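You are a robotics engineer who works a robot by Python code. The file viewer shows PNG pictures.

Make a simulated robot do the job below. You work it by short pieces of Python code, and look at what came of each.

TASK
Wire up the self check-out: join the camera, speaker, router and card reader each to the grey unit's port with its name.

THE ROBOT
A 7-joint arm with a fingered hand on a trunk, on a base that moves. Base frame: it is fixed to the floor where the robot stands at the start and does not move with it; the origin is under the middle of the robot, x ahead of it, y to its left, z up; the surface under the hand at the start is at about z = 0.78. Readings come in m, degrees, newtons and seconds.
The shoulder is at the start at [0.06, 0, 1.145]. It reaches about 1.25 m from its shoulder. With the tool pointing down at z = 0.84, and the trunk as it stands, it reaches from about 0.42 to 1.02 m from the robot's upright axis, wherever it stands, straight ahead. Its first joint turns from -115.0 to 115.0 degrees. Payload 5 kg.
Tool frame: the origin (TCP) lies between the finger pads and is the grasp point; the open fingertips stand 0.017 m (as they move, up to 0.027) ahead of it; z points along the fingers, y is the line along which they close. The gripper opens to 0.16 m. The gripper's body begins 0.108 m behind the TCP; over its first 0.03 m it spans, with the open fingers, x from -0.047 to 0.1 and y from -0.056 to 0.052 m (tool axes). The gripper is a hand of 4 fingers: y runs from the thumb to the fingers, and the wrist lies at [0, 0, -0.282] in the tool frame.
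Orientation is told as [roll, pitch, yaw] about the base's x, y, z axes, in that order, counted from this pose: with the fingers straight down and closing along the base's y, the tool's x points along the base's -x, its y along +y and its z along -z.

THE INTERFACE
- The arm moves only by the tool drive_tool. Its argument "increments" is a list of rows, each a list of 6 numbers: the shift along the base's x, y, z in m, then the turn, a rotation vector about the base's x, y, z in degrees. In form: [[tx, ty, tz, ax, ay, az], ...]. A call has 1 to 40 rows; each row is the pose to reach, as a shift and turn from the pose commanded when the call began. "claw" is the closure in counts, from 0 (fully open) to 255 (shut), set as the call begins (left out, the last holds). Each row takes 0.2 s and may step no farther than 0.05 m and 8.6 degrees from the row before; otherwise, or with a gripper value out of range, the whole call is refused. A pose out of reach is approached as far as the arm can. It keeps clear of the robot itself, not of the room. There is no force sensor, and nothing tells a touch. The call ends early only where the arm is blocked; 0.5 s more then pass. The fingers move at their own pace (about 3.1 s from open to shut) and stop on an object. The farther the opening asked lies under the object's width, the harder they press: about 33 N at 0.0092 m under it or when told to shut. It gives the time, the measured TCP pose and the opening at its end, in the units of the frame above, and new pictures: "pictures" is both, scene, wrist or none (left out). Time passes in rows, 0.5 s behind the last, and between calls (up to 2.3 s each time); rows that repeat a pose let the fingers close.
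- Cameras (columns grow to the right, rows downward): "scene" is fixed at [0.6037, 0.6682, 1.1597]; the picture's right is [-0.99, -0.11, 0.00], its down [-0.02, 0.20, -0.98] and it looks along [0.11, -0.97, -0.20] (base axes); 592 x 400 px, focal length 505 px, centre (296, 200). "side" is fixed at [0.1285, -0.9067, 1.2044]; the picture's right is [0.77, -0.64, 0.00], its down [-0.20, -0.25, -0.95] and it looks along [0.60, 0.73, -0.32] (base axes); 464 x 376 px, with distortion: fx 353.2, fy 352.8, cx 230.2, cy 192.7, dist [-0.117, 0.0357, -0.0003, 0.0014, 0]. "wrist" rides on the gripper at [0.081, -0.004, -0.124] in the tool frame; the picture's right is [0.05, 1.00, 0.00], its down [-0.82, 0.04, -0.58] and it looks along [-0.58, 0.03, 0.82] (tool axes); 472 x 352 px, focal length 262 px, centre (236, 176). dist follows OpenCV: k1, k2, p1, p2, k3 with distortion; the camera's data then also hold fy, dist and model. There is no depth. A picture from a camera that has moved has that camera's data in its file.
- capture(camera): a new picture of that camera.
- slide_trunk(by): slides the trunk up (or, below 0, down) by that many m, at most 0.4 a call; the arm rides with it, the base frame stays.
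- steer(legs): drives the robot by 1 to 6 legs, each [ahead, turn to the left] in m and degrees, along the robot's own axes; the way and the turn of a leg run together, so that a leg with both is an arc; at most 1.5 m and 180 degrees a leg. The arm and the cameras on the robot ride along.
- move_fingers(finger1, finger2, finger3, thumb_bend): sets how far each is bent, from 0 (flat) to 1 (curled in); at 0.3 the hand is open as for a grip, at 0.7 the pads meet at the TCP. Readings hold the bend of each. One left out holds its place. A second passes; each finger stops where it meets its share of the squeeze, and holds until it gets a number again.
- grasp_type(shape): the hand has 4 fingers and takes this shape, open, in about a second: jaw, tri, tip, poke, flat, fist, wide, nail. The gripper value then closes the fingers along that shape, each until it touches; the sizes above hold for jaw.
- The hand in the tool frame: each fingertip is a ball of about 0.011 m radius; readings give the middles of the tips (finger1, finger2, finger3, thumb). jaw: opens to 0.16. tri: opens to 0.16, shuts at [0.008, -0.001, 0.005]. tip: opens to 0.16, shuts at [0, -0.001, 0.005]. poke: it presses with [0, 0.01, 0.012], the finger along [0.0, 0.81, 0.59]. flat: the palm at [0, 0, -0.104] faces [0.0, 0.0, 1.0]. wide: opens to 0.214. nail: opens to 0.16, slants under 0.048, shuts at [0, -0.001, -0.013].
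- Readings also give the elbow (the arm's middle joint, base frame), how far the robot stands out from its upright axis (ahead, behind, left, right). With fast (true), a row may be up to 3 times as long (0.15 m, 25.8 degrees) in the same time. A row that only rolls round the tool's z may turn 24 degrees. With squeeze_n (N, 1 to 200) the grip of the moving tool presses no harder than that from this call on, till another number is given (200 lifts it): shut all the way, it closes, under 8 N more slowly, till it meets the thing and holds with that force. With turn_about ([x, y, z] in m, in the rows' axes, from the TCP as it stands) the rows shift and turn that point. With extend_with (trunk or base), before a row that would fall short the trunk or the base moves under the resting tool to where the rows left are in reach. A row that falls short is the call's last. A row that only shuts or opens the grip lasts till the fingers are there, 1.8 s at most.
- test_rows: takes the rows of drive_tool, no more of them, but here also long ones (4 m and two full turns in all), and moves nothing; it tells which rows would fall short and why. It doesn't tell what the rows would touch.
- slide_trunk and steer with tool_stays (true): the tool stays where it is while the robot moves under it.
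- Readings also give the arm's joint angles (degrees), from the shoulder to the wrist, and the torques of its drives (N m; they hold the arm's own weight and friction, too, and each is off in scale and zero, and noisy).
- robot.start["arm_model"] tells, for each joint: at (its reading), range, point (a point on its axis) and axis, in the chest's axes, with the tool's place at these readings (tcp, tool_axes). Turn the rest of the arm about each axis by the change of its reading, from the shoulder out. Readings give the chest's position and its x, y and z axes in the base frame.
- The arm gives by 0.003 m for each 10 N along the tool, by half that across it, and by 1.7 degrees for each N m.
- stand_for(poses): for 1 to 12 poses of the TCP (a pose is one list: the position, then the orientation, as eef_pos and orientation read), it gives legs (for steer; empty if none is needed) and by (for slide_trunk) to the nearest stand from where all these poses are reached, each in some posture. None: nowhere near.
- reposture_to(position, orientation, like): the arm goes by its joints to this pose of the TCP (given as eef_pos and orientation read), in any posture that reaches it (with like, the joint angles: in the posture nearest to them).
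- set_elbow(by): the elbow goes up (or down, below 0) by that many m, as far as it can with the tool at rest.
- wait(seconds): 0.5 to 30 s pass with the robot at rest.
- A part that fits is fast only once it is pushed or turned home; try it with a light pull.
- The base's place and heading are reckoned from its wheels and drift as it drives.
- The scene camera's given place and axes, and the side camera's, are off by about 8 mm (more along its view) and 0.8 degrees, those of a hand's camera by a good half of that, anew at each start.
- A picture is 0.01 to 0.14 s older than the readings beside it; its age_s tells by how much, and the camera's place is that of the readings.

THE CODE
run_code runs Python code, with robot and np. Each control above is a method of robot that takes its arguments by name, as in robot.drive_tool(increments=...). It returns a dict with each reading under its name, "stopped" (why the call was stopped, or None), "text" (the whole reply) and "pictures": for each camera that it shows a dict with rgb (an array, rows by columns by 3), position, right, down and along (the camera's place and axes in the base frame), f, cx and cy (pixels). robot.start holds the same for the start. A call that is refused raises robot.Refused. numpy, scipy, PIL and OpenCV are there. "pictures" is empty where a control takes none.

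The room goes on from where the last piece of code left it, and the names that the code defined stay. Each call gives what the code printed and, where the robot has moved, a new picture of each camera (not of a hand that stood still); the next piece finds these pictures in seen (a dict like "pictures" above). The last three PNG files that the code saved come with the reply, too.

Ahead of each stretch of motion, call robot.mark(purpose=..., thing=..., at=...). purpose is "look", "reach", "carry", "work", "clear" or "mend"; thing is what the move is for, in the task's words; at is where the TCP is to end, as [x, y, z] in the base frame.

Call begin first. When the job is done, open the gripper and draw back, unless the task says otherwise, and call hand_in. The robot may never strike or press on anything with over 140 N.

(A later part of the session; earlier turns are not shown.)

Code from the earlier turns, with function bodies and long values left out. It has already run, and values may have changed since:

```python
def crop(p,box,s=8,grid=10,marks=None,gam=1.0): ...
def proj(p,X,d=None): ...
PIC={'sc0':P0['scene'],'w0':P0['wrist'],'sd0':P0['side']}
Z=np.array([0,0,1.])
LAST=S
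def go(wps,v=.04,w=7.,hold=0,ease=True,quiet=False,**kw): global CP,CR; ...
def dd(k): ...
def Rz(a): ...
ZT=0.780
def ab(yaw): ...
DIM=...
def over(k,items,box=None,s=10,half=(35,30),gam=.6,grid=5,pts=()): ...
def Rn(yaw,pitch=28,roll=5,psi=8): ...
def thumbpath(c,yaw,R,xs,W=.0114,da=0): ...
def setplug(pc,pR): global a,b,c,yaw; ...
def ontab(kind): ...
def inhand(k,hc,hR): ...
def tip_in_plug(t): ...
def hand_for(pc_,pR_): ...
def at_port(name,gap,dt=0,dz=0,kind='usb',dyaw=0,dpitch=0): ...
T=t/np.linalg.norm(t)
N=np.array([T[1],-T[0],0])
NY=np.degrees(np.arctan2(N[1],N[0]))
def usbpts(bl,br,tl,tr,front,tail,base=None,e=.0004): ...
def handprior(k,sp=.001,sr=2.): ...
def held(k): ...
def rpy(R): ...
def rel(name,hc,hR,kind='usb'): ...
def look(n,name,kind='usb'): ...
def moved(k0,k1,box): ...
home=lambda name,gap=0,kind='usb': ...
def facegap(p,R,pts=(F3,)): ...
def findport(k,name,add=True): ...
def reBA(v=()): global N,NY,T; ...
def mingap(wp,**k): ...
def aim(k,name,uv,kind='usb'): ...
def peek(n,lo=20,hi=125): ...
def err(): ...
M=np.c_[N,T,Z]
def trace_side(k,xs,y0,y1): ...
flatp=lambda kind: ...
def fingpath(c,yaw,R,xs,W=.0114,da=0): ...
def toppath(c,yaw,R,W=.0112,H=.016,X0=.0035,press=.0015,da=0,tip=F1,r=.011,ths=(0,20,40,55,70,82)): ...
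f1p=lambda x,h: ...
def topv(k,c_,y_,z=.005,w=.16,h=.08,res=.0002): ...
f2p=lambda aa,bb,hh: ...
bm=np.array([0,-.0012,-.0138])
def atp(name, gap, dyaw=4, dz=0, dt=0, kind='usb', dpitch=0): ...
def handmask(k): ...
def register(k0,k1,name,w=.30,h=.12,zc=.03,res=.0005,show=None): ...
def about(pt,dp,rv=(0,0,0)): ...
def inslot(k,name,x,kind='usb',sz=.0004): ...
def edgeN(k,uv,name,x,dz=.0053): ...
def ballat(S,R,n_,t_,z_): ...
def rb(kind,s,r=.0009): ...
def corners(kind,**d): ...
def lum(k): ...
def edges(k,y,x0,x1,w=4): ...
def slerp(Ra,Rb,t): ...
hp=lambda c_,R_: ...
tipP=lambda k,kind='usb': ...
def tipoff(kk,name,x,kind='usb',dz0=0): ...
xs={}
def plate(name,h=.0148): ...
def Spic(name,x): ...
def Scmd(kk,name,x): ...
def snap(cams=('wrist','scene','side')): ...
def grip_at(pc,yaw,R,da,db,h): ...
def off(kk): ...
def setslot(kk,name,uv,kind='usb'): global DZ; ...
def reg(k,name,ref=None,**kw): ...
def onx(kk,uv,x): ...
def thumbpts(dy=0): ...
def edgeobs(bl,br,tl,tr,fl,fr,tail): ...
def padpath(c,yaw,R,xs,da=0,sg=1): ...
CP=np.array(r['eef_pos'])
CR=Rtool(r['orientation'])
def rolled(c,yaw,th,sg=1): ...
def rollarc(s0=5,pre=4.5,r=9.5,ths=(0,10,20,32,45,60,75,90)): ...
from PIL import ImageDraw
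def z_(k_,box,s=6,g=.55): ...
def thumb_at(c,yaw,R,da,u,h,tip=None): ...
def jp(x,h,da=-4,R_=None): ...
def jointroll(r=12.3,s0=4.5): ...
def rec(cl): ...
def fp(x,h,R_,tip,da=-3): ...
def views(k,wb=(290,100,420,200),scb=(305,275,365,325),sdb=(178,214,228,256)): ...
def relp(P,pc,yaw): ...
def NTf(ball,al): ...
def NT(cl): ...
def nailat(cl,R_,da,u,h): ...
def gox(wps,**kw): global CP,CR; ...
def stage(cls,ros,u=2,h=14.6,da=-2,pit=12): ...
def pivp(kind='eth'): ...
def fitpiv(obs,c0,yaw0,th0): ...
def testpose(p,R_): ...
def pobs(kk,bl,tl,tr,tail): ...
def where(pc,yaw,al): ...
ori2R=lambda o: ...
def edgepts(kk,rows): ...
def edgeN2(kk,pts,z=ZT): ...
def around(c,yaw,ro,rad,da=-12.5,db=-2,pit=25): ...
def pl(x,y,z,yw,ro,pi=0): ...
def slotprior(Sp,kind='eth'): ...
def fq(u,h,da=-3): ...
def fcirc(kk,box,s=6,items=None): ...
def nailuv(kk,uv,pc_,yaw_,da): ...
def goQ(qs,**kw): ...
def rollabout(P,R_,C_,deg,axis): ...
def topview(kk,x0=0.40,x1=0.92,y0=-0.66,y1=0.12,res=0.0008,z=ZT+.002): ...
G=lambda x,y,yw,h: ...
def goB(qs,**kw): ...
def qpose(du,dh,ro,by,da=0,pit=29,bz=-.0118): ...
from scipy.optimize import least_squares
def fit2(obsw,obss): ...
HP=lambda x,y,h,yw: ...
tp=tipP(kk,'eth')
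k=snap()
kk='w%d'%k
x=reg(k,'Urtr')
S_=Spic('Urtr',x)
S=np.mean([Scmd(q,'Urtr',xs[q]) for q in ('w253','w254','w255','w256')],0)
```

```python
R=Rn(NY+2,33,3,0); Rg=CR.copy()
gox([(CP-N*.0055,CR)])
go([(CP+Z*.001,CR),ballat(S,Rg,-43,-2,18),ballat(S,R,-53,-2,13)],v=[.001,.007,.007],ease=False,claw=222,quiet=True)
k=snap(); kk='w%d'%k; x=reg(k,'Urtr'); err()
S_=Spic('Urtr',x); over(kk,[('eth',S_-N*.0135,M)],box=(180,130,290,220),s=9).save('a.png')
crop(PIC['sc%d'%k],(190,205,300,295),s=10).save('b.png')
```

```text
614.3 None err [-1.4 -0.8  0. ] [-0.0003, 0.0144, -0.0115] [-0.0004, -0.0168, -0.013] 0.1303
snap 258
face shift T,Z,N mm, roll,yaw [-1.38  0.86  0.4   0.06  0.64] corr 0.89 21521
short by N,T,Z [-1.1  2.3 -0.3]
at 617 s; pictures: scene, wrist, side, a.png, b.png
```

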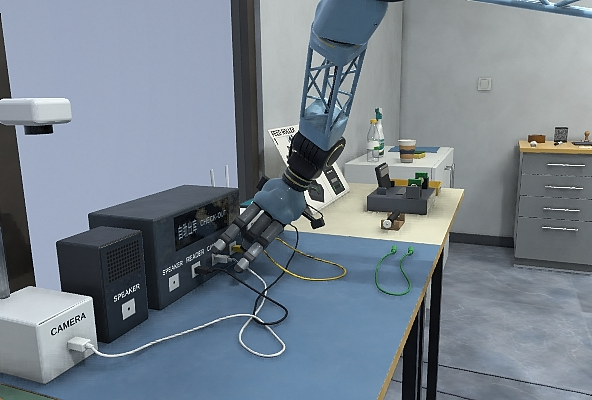

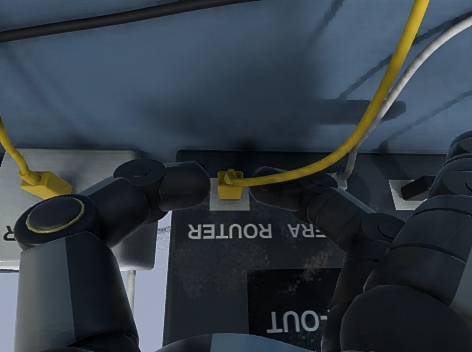

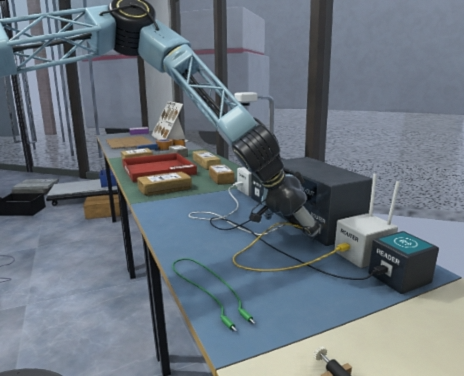

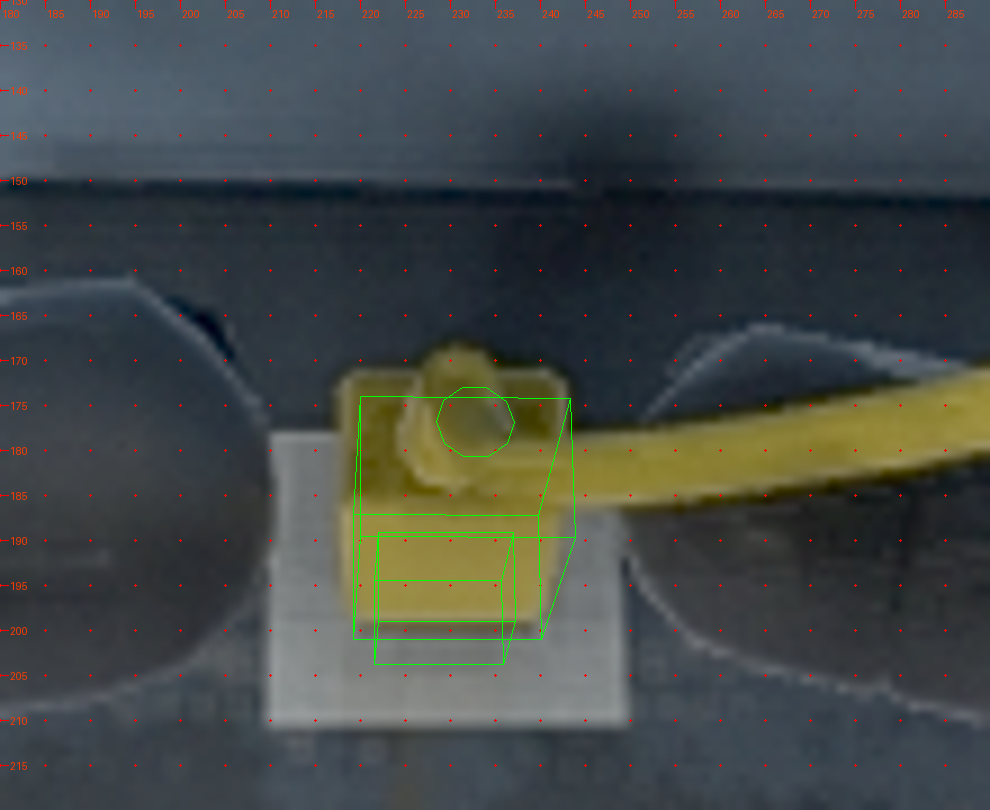

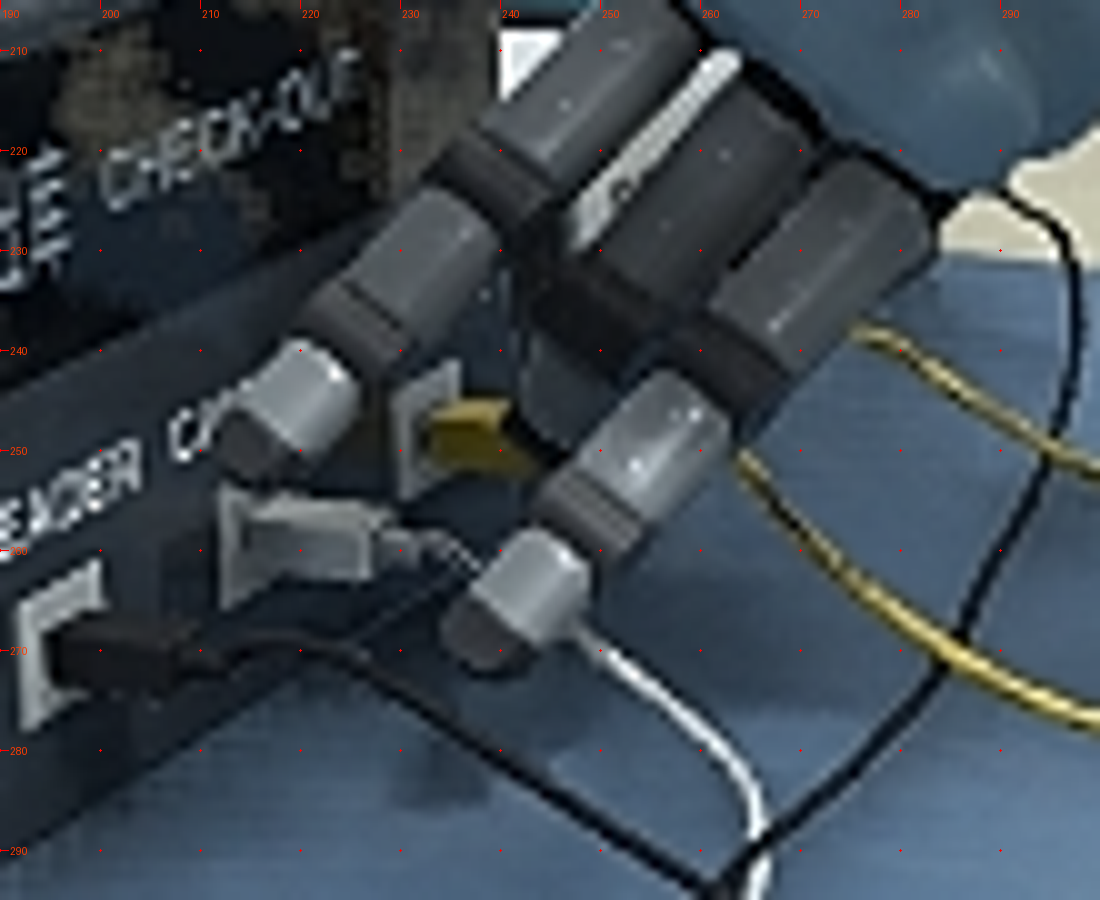

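```python
go([ballat(S,R,-52,-2.2,6)],v=.005,ease=False,claw=244,quiet=True)
k=snap(('wrist',)); kk='w%d'%k; x=reg(k,'Urtr'); over(kk,[('eth',Spic('Urtr',x)-N*.0135,M)],box=(180,130,290,220),s=7).save('c.png')
go([ballat(S,R,-43,-1.4,6),ballat(S,R,-35,-1,6)],v=.005,ease=False,quiet=True)
k=snap(); kk='w%d'%k; x=reg(k,'Urtr'); err(); print(LAST['joint torques'],LAST['fingertips'])
print('ball',((np.array(LAST['eef_pos'])+CR@bm-S)@M*1e3).round(1))
over(kk,[('eth',Spic('Urtr',x)-N*.0135,M)],box=(180,130,290,220),s=9).save('a.png')
crop(PIC['sc%d'%k],(190,205,300,295),s=10).save('b.png')
```

```text
snap 259
face shift T,Z,N mm, roll,yaw [-1.56  0.26 -0.45  0.    0.53] corr 0.85 24694
snap 260
face shift T,Z,N mm, roll,yaw [-1.08 -0.15  0.4  -0.    0.6 ] corr 0.87 22580
short by N,T,Z [4.6 3.6 0.5]
[-2.26, -53.77, -20.94, -15.1, 3.11, -0.99, -0.48] [[0.0303, 0.1239, -0.0156], [-0.0001, 0.0142, -0.0117], [-0.0301, 0.1168, -0.007], [-0.0005, -0.0146, -0.0157]]
ball [-39.6  -4.6   5.5]
at 619 s; pictures: scene, wrist, side, c.png, a.png, b.png
```

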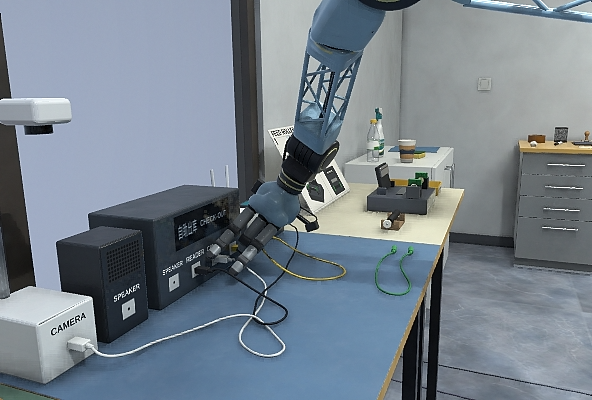

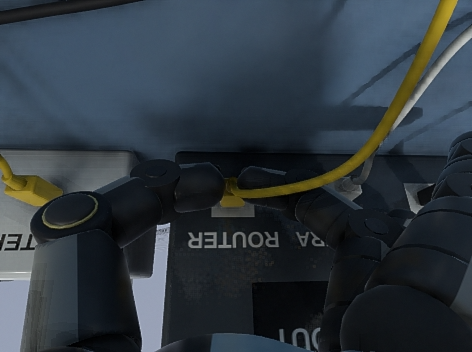

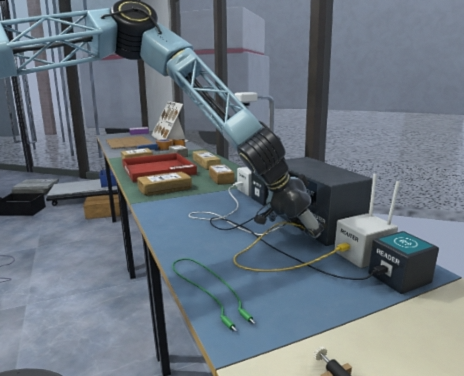

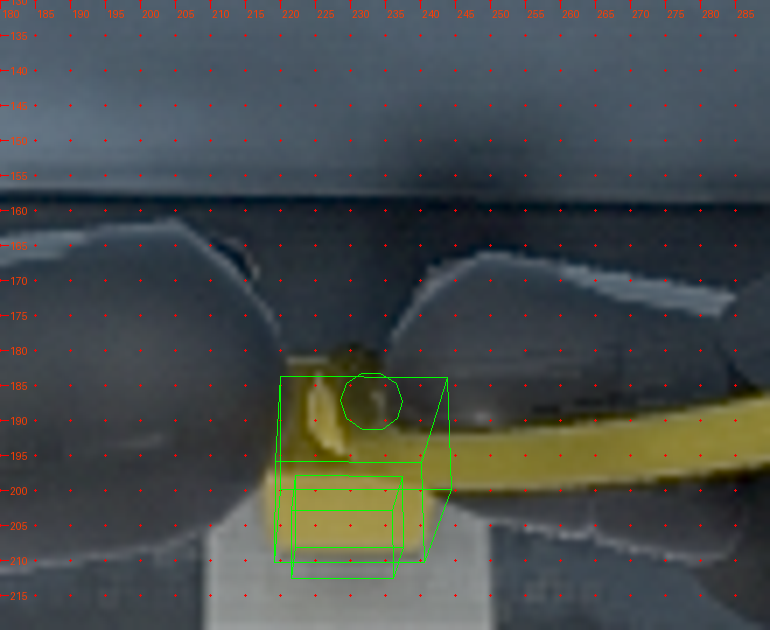

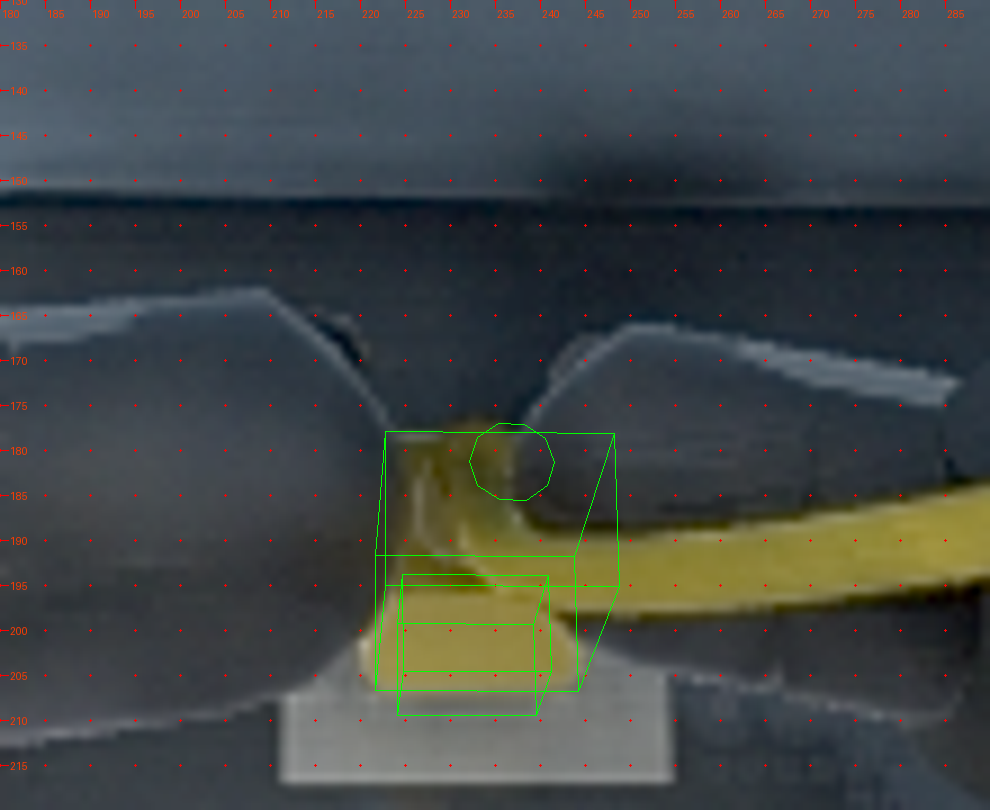

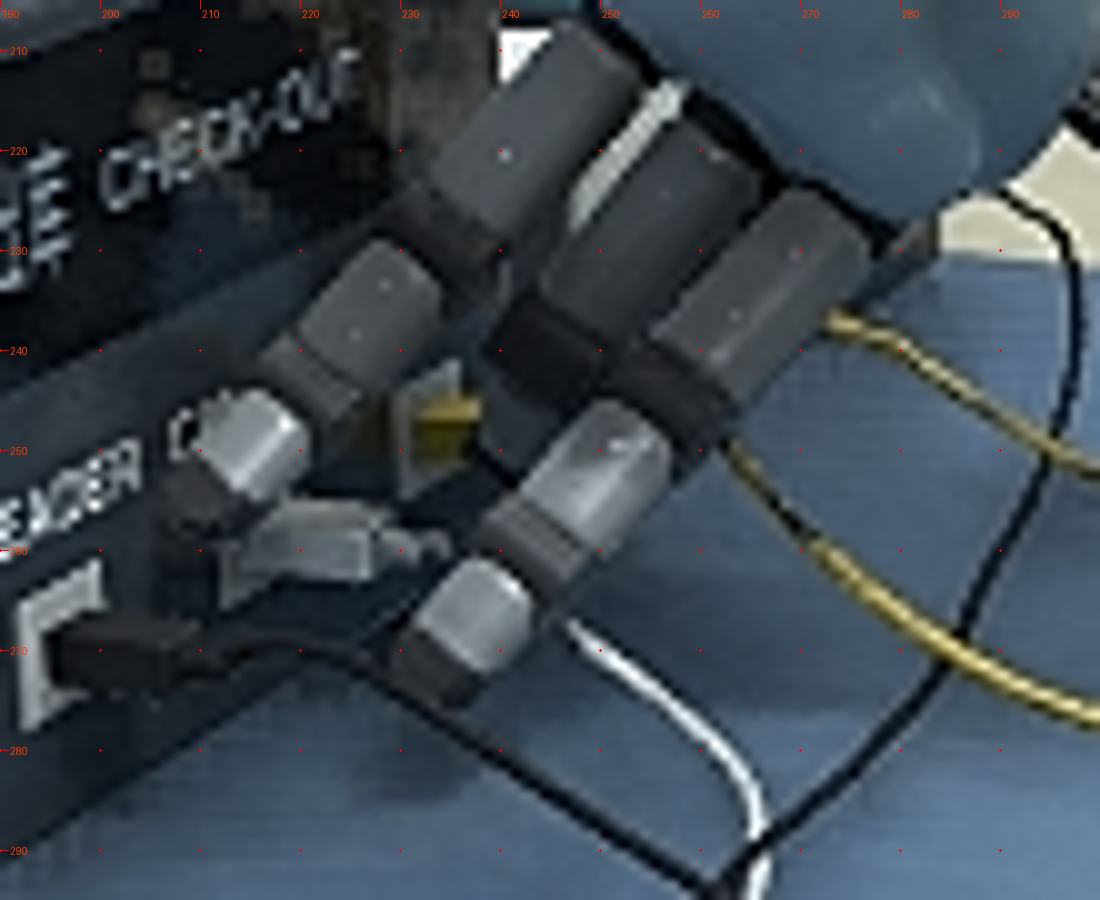

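```python
go([ballat(S,R,-32.5,-.5,6)],v=.005,ease=False,quiet=True)
print('ball',((np.array(LAST['eef_pos'])+CR@bm-S)@M*1e3).round(1),LAST['joint torques'])
R13=Rn(NY+13,33,3,0)
go([ballat(S,R,-43,-1.5,6)],v=.011,ease=False,quiet=True)
go([ballat(S,R,-44,-1,6.5),ballat(S,slerp(R,R13,.6),-36,-.5,4),ballat(S,R13,-21,-.5,1)],v=[.0012,.008,.008],ease=False,claw=216,quiet=True)
k=snap(); kk='w%d'%k; x=reg(k,'Urtr'); err(); print(LAST['joint torques'],LAST['fingertips'])
over(kk,[('eth',Spic('Urtr',x)-N*.0135,M)],box=(180,140,290,230),s=9).save('a.png')
crop(PIC['sc%d'%k],(190,205,300,295),s=10).save('b.png')
```

```text
ball [-39.5  -4.5   5. ] [-3.08, -56.26, -21.99, -18.8, 3.98, -0.79, -0.39]
snap 261
face shift T,Z,N mm, roll,yaw [-1.73  0.06 -0.93 -0.   -0.53] corr 0.86 21524
short by N,T,Z [1.2 1.9 0.5]
[0.34, -48.16, -20.13, -7.98, 0.91, -0.75, -0.49] [[0.0303, 0.1239, -0.0156], [-0.0002, 0.022, -0.0101], [-0.0306, 0.1257, -0.0155], [-0.0004, -0.0247, -0.0139]]
at 622 s; pictures: scene, wrist, side, a.png, b.png
```

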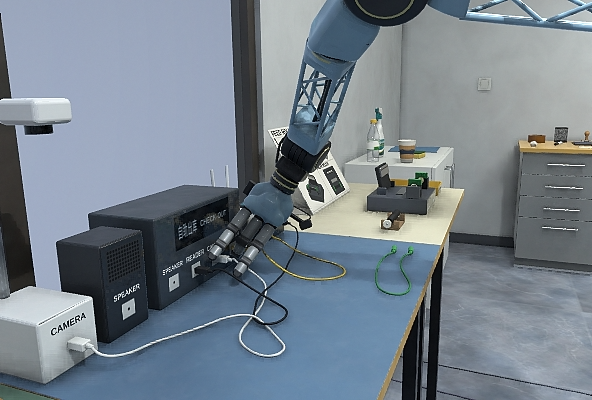

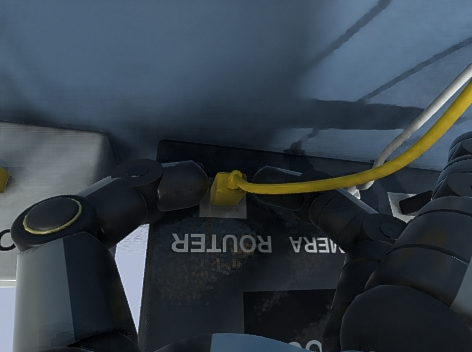

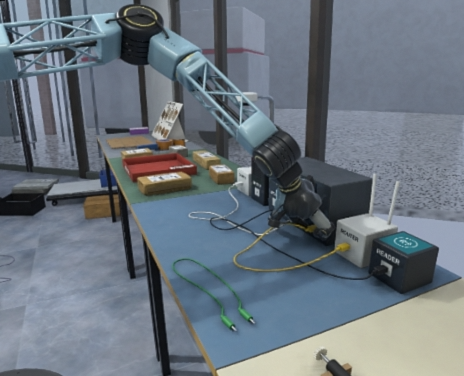

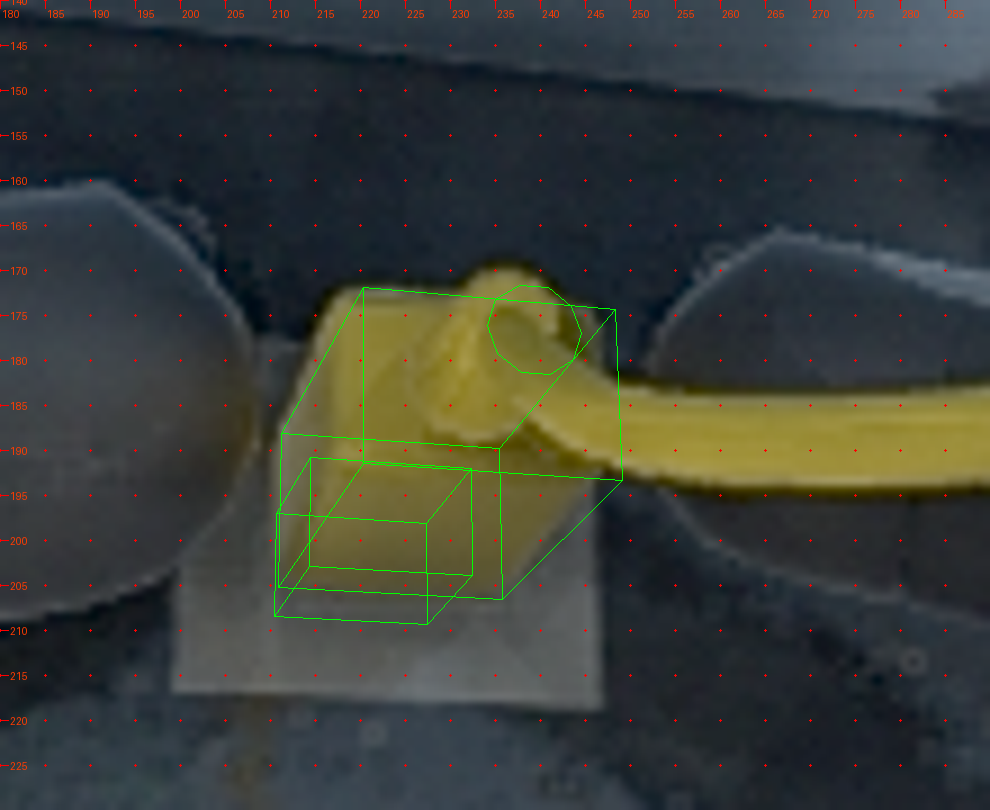

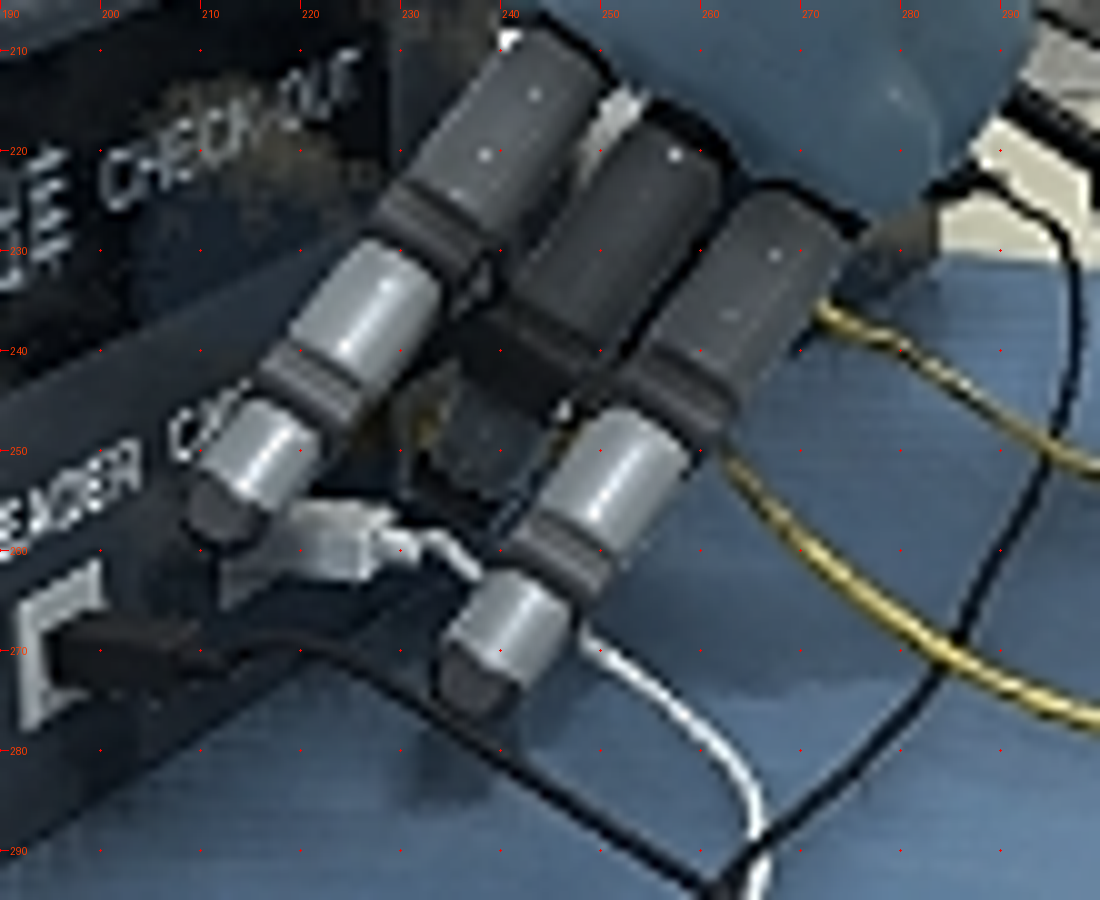

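```python
gox([(CP,CR)],claw=238,squeeze_n=22)
t0=np.array(LAST['joint torques']); e0=np.array(LAST['eef_pos'])
go([(CP-N*.007,CR)],v=.004,ease=False,quiet=True)
print('moved',((np.array(LAST['eef_pos'])-e0)@M*1e3).round(1),(np.array(LAST['joint torques'])-t0).round(2)); err()
k=snap(); kk='w%d'%k; x=reg(k,'Urtr')
over(kk,[('eth',Spic('Urtr',x)-N*.0135,M)],box=(180,140,290,230),s=9).save('a.png')
```

```text
623.7 None err [-0.9 -1.6 -0.9] [-0.0004, 0.0156, -0.0115] [-0.0006, -0.0178, -0.0149] 0.0123
moved [-5.1 -1.1  0.9] [ 0.24  4.27  1.53  2.72 -1.   -0.17  0.03]
short by N,T,Z [-1.5  2.8  0. ]
snap 262
face shift T,Z,N mm, roll,yaw [-1.22  0.54 -0.63 -0.08 -0.48] corr 0.88 22182
at 625 s; pictures: scene, wrist, side, a.png
```

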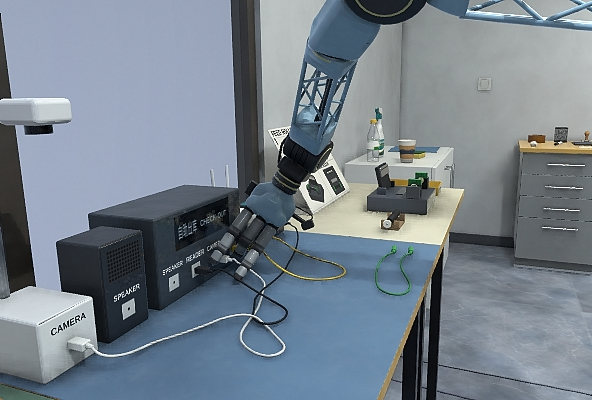

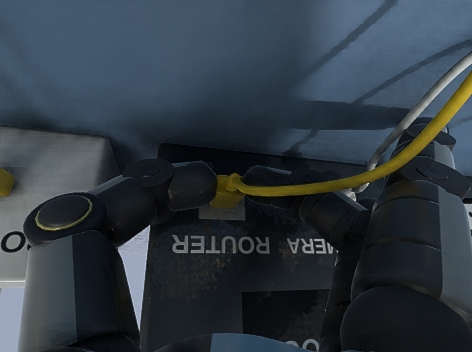

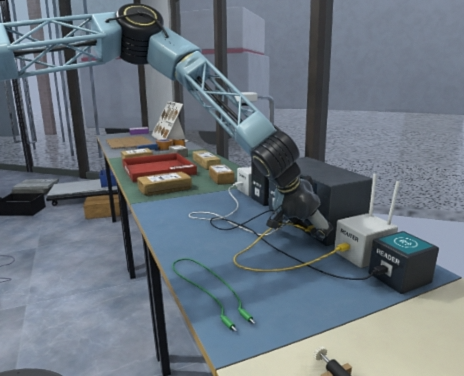

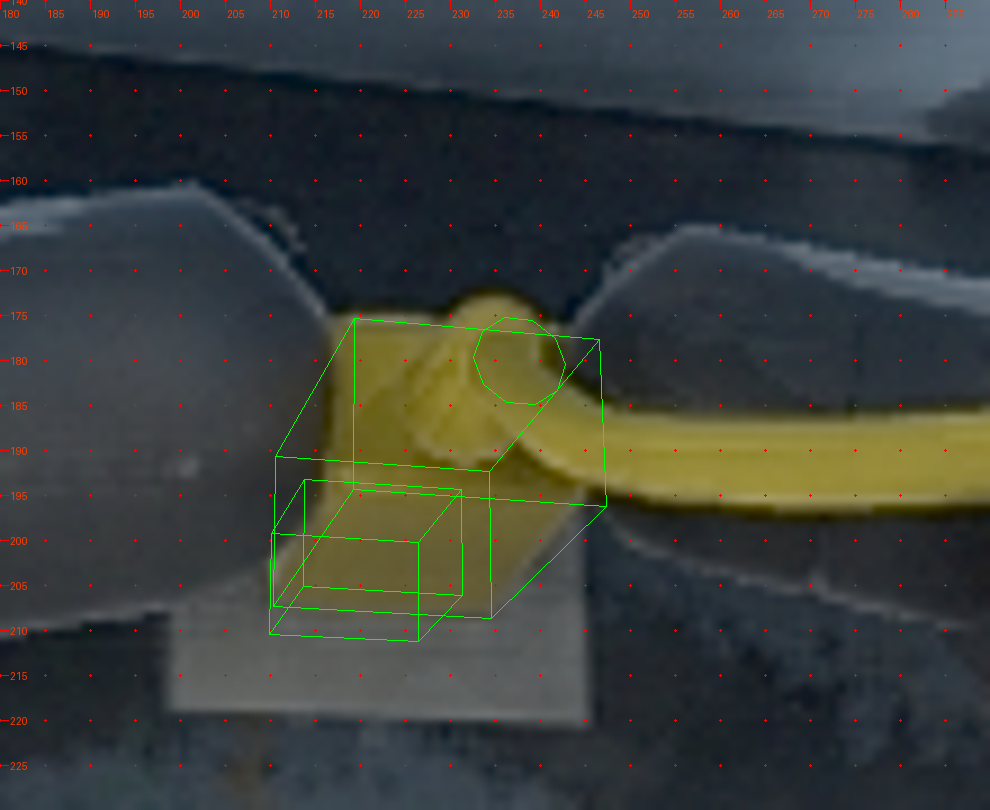

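```python
g1=np.array([.4565,-.5005,.786]); yaw=-96; a,b=ab(yaw); R=Rn(yaw,28,7,.5)
ph,_=grip_at(g1,yaw,R,-18,-2,48); testpose(ph,R)
robot.mark(purpose='clear',thing="yellow plug in the grey unit's ROUTER port",at=[float(x) for x in ballat(S,R13,-60,0,55)[0]])
go([(CP+N*.001,CR),ballat(S,R13,-27,-.5,12),ballat(S,R13,-38,0,34),ballat(S,R13,-62,-5,58)],v=[.0006,.012,.02,.03],claw=208,quiet=True)
k=snap(); kk='w%d'%k; x=reg(k,'Urtr'); over(kk,[('eth',Spic('Urtr',x)-N*.0135,M)],s=10).save('a.png')
crop(PIC['sc%d'%k],(150,205,310,305),s=7).save('b.png');crop(PIC['sd%d'%k],(255,195,405,290),s=7).save('c.png')
```

```text
every row is in reach
fingertips at the last pose, as now bent (base frame): [[0.566, -0.474, 0.815], [0.474, -0.487, 0.828], [0.55, -0.527, 0.839], [0.438, -0.482, 0.826]]
snap 263
face shift T,Z,N mm, roll,yaw [-1.   -1.12  0.02 -0.04  0.01] corr 0.29 2601
at 627 s; pictures: scene, wrist, side, a.png, b.png, c.png
```

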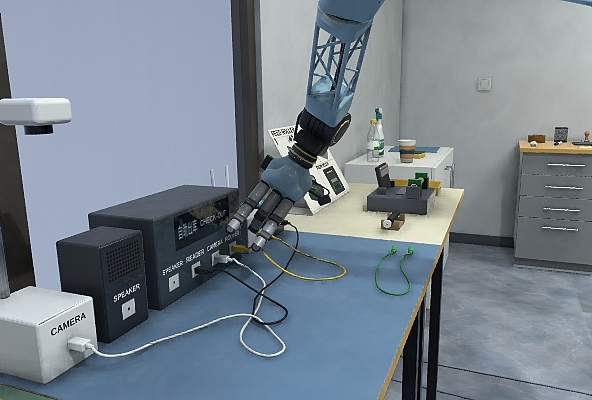

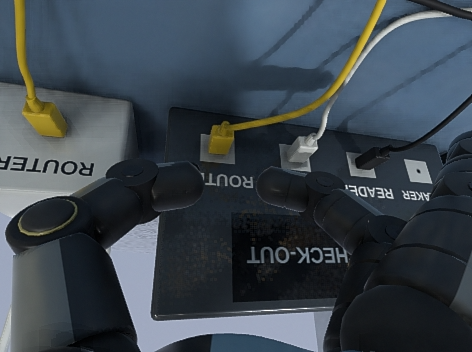

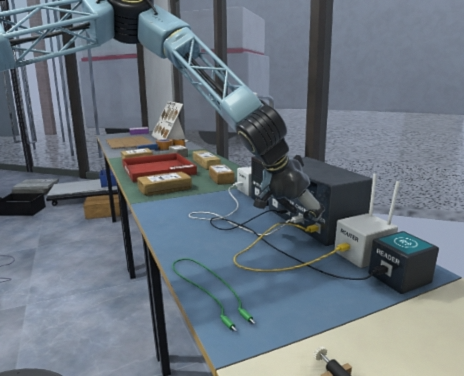

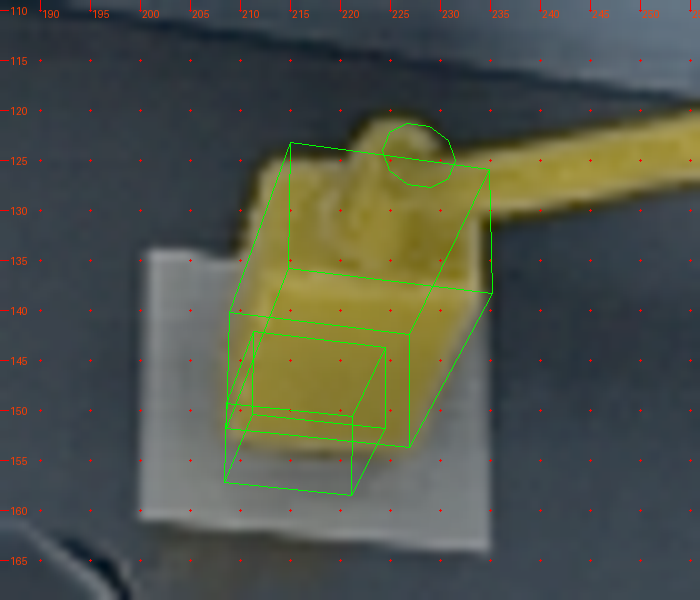

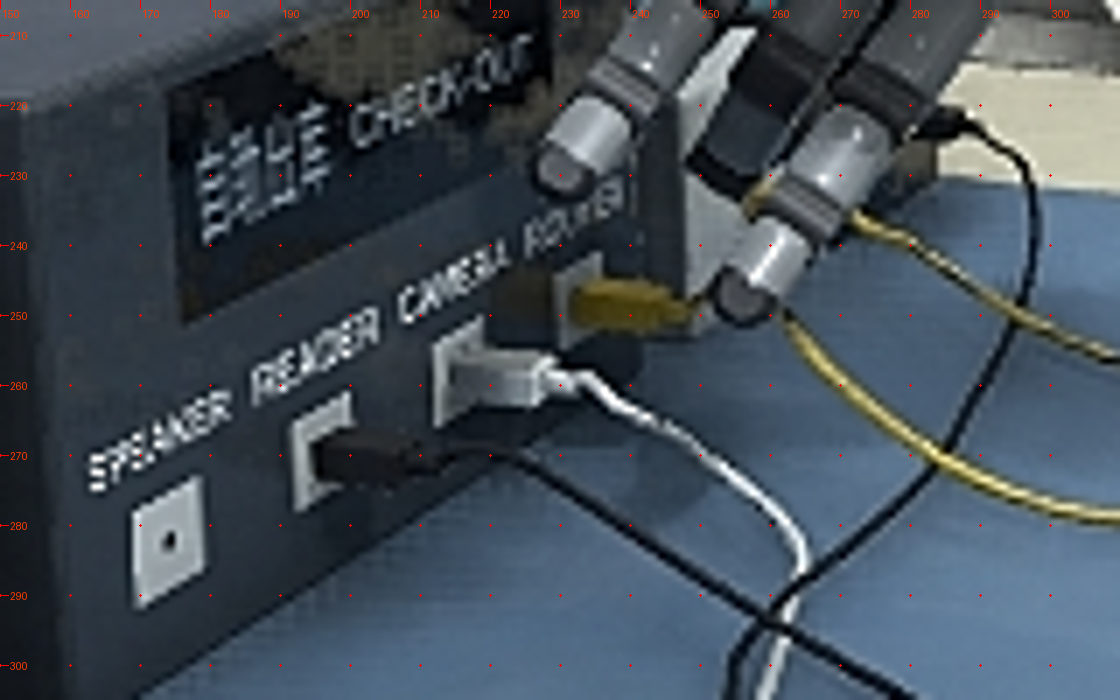

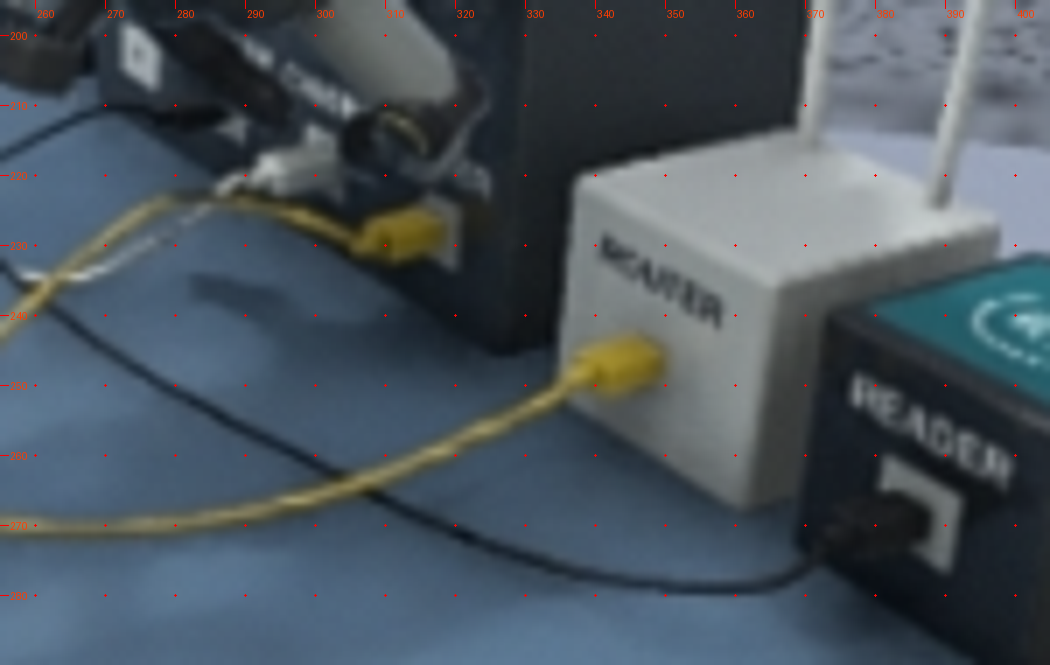

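```python
robot.mark(purpose='reach',thing='green speaker plug',at=[float(x) for x in grip_at(g1,yaw,R,-14,-2,19)[0]])
go([grip_at(np.array([.66,-.42,0]),-40,Rn(-40,30,5,0),0,0,105),grip_at(np.array([.50,-.46,0]),-85,Rn(-85,28,7,0),0,0,75),(ph,R)],v=[.04,.04,.02],w=7,claw=218,quiet=True)
k=snap(); kk='w%d'%k; err(); print(LAST['joint angles'],LAST['fingertips'])
crop(PIC[kk],(180,70,340,190),s=7,grid=5,gam=.6).save('a.png'); crop(PIC['sd%d'%k],(200,270,290,345),s=10).save('b.png')
```

```text
snap 264
short by N,T,Z [-0.1  2.  -1. ]
[4.3, 66.7, -44.9, 120.6, -45.6, -21.1, 32.8] [[0.0306, 0.1241, -0.0146], [0.0005, 0.0219, -0.0123], [-0.0301, 0.1236, -0.0128], [-0.0003, -0.0245, -0.0137]]
at 631 s; pictures: scene, wrist, side, a.png, b.png
```

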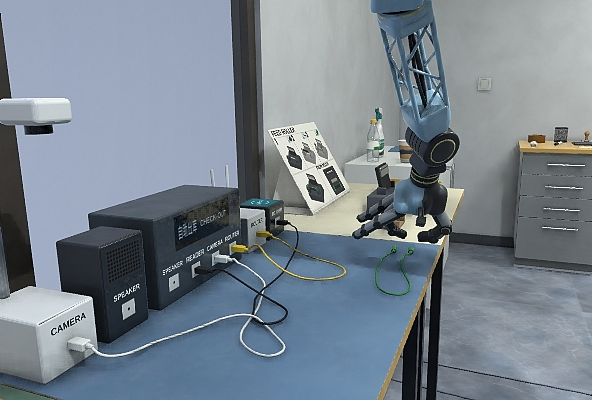

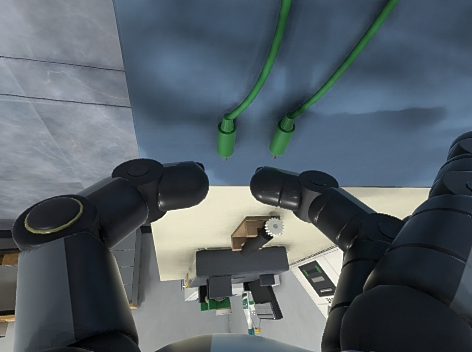

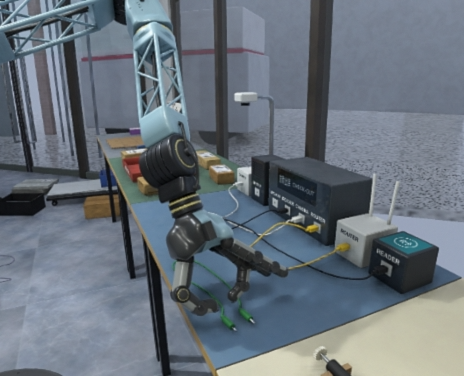

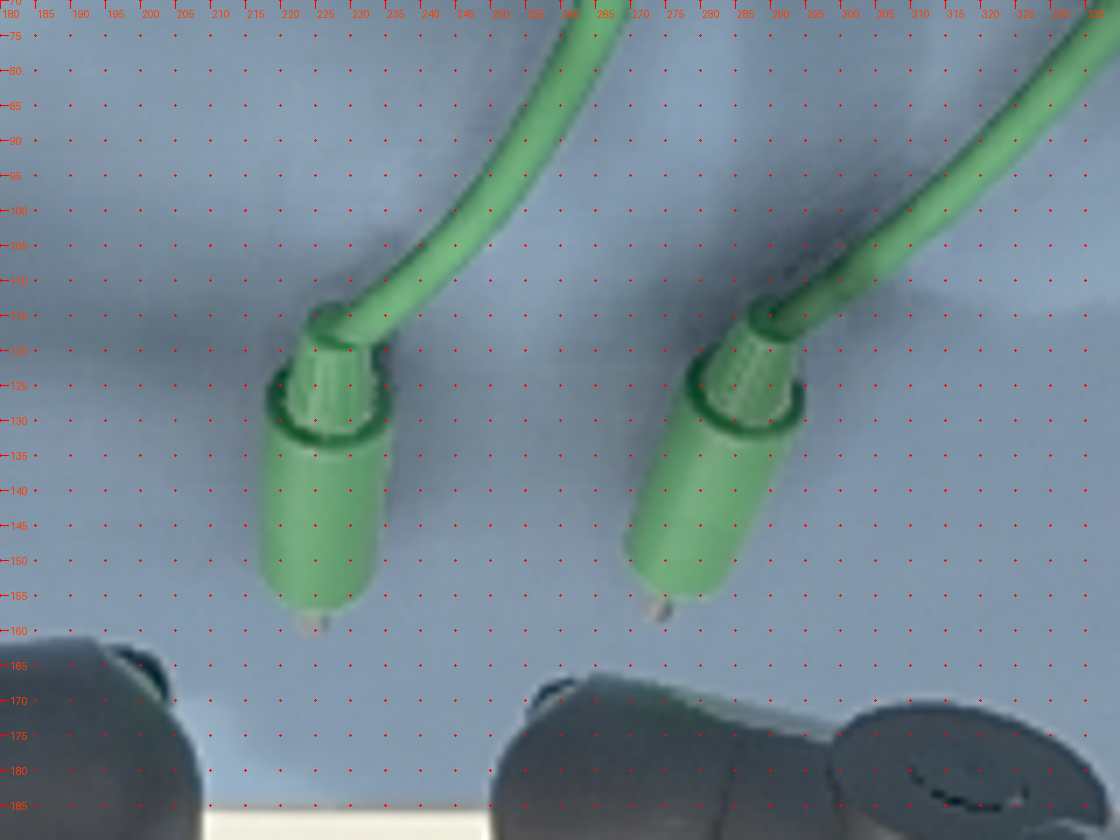

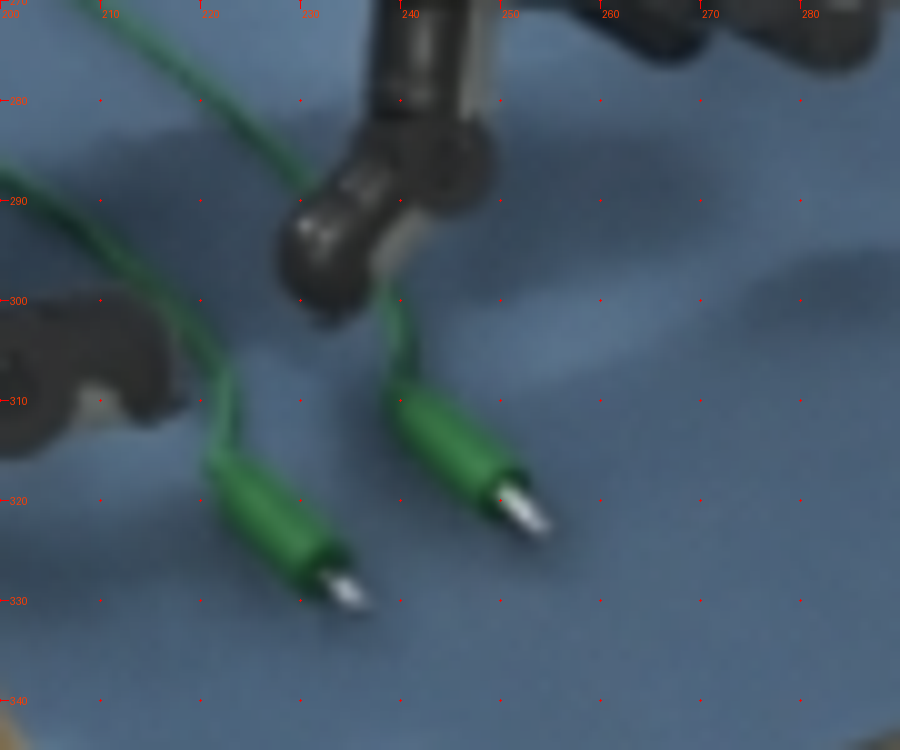

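```python
TH=np.linspace(0,2*np.pi,72,endpoint=False)
def circ(kk,c_,R_,s,r_): return proj(PIC[kk],c_+R_[:,0]*s+r_*(np.outer(np.cos(TH),R_[:,1])+np.outer(np.sin(TH),R_[:,2])),dd(kk))
def ext(uv): return dict(l=uv[:,0].min(),r=uv[:,0].max(),t=uv[:,1].min(),b=uv[:,1].max())
def jres(kk,c_,R_,L,r_,Lp,obs,rp=.00175,Lt=.009,rt=.0028):
    e=[]
    for part,(s,rr) in dict(rear=(-L/2,r_),front=(L/2,r_),pin=(L/2+Lp,rp),tail=(-L/2-Lt,rt)).items():
        if part in obs:
            x=ext(circ(kk,c_,R_,s,rr)); x['x']=(x['l']+x['r'])/2; x['y']=(x['t']+x['b'])/2
            e+=[x[k_]-v for k_,v in obs[part].items()]
    return e
og1=dict(rear=dict(l=218.2,r=235.7,b=134.2),front=dict(l=217,r=233.2,b=157.4),pin=dict(x=224.7,b=160.9),tail=dict(x=227.7,y=116.6))
og2=dict(rear=dict(l=277.7,r=294.8,b=132.7),front=dict(l=269.3,b=155.7),pin=dict(x=273.7,b=158.9),tail=dict(x=290.5,y=115.5))
def f(x):
    r_,L,Lp,Lt=x[6:10]
    return jres('w264',np.r_[x[0:2],ZT+r_+.0003],Rz(x[2]),L,r_,Lp,og1,Lt=Lt)+jres('w264',np.r_[x[3:5],ZT+r_+.0003],Rz(x[5]),L,r_,Lp,og2,Lt=Lt)
s=least_squares(f,[.4565,-.5,-96,.496,-.505,-96,.006,.028,.014,.009],x_scale=[.001,.001,1]*2+[.001]*4); print(s.x.round(4),np.round(s.fun,1)); JX=s.x
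def jover(kk,items,box,s=10,pts=(),gam=.6):
    im=crop(PIC[kk],box,s,5,gam=gam,marks=[proj(PIC[kk],q,dd(kk)) for q in pts]); d=ImageDraw.Draw(im); L,Dm,_,Lp=DIM['jack'][:4]
    for c_,R_ in items:
        for s_,rr in ((-L/2,Dm/2),(L/2,Dm/2),(L/2+Lp,.00175),(-L/2-.009,.0028)):
            uv=(circ(kk,c_,R_,s_,rr)-box[:2])*s; d.line([tuple(q) for q in uv]+[tuple(uv[0])],fill=(255,0,255))
    return im
DIM['jack']=(float(JX[7]),float(2*JX[6]),float(2*JX[6]),float(JX[8]),.0035,.0035)
its=[(np.r_[JX[0:2],ZT+JX[6]],Rz(JX[2])),(np.r_[JX[3:5],ZT+JX[6]],Rz(JX[5]))]
jover('w264',its,(200,100,310,175),10).save('a.png'); jover('sd264',its,(210,295,265,340),18).save('b.png'); print(off('w264')*1e3)
```

```text
[  0.4577  -0.5005 -97.5275   0.4961  -0.5061 -97.8169   0.0057   0.028    0.0114   0.01  ] [-0.2  0.2  0.   0.4 -0.2  0.1 -0.1 -0.1  0.  -0.   0.   0.1  0.   0.  -0.1 -0.1  0.1 -0.1  0. ]
[-0.769   2.3348  1.4198]
at 631 s; pictures: a.png, b.png
```

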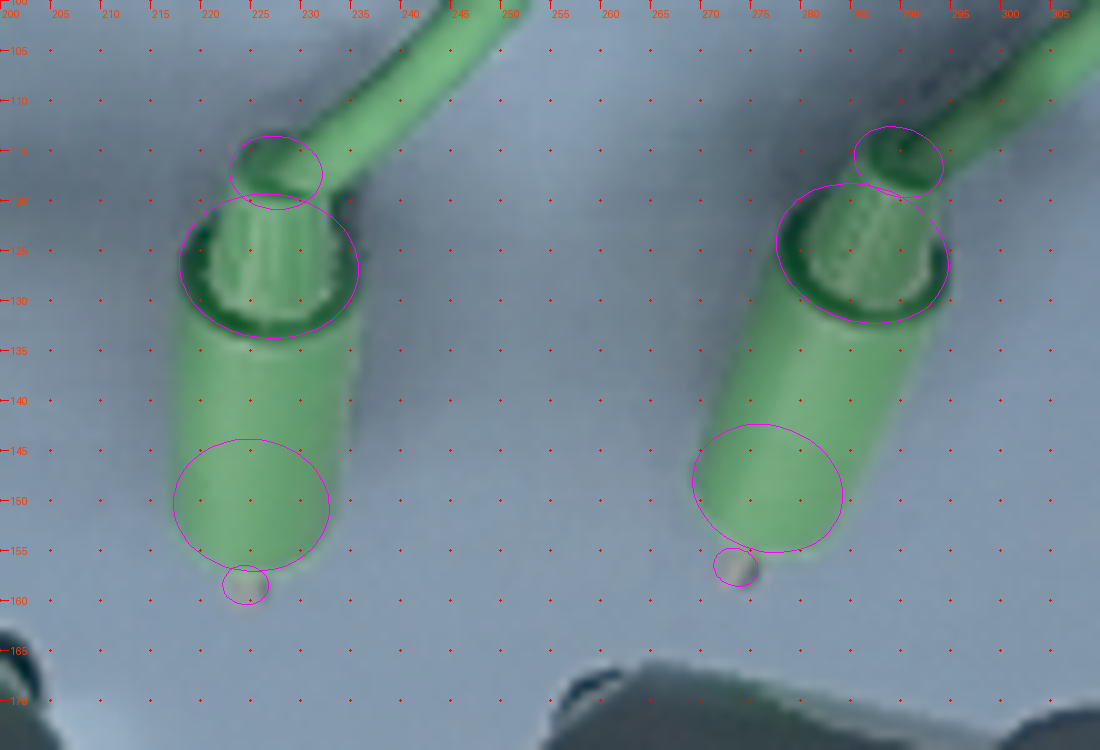

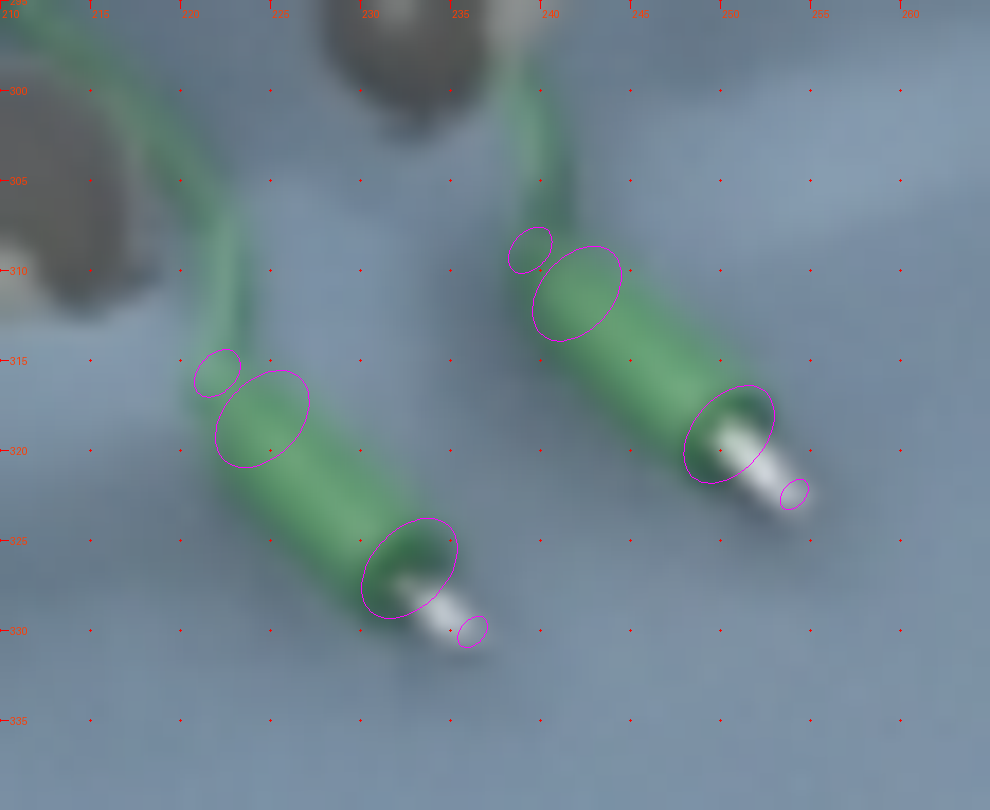

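```python
DIM['jack']=(.028,.0115,.0115,.012,.0035,.0035); KD='jack'
g1=np.r_[JX[0:2],ZT+.006]; yaw=-97.5; a,b=ab(yaw); R=Rn(yaw,24,4.5,7); og=off('w264'); og[2]=0
go([grip_at(g1+og,yaw,R,-12,-.5,30),grip_at(g1+og,yaw,R,-11.5,-.5,18.5)],v=[.012,.006],claw=230,quiet=True)
k=snap(); kk='w%d'%k; err(); print(LAST['joint torques'],LAST['fingertips']); where(g1+og,yaw,76)
jover(kk,its,(180,120,310,210),8).save('a.png'); crop(PIC['sd%d'%k],(190,290,280,345),s=12).save('b.png')
```

```text
snap 265
short by N,T,Z [ 0.8  2.3 -0.7]
[0.72, -40.37, -17.54, -3.87, 0.46, -0.28, -0.44] [[0.0303, 0.1242, -0.0137], [-0.0004, 0.0177, -0.0108], [-0.0301, 0.1236, -0.0128], [0.0003, -0.0203, -0.0142]]
ball [-10.1  17.5  18.1] nail [-4.2 11.9  6. ] thumb [ -7.7 -20.6  17.9] f1 [-51.6 120.3  16.4]
at 633 s; pictures: scene, wrist, side, a.png, b.png
```

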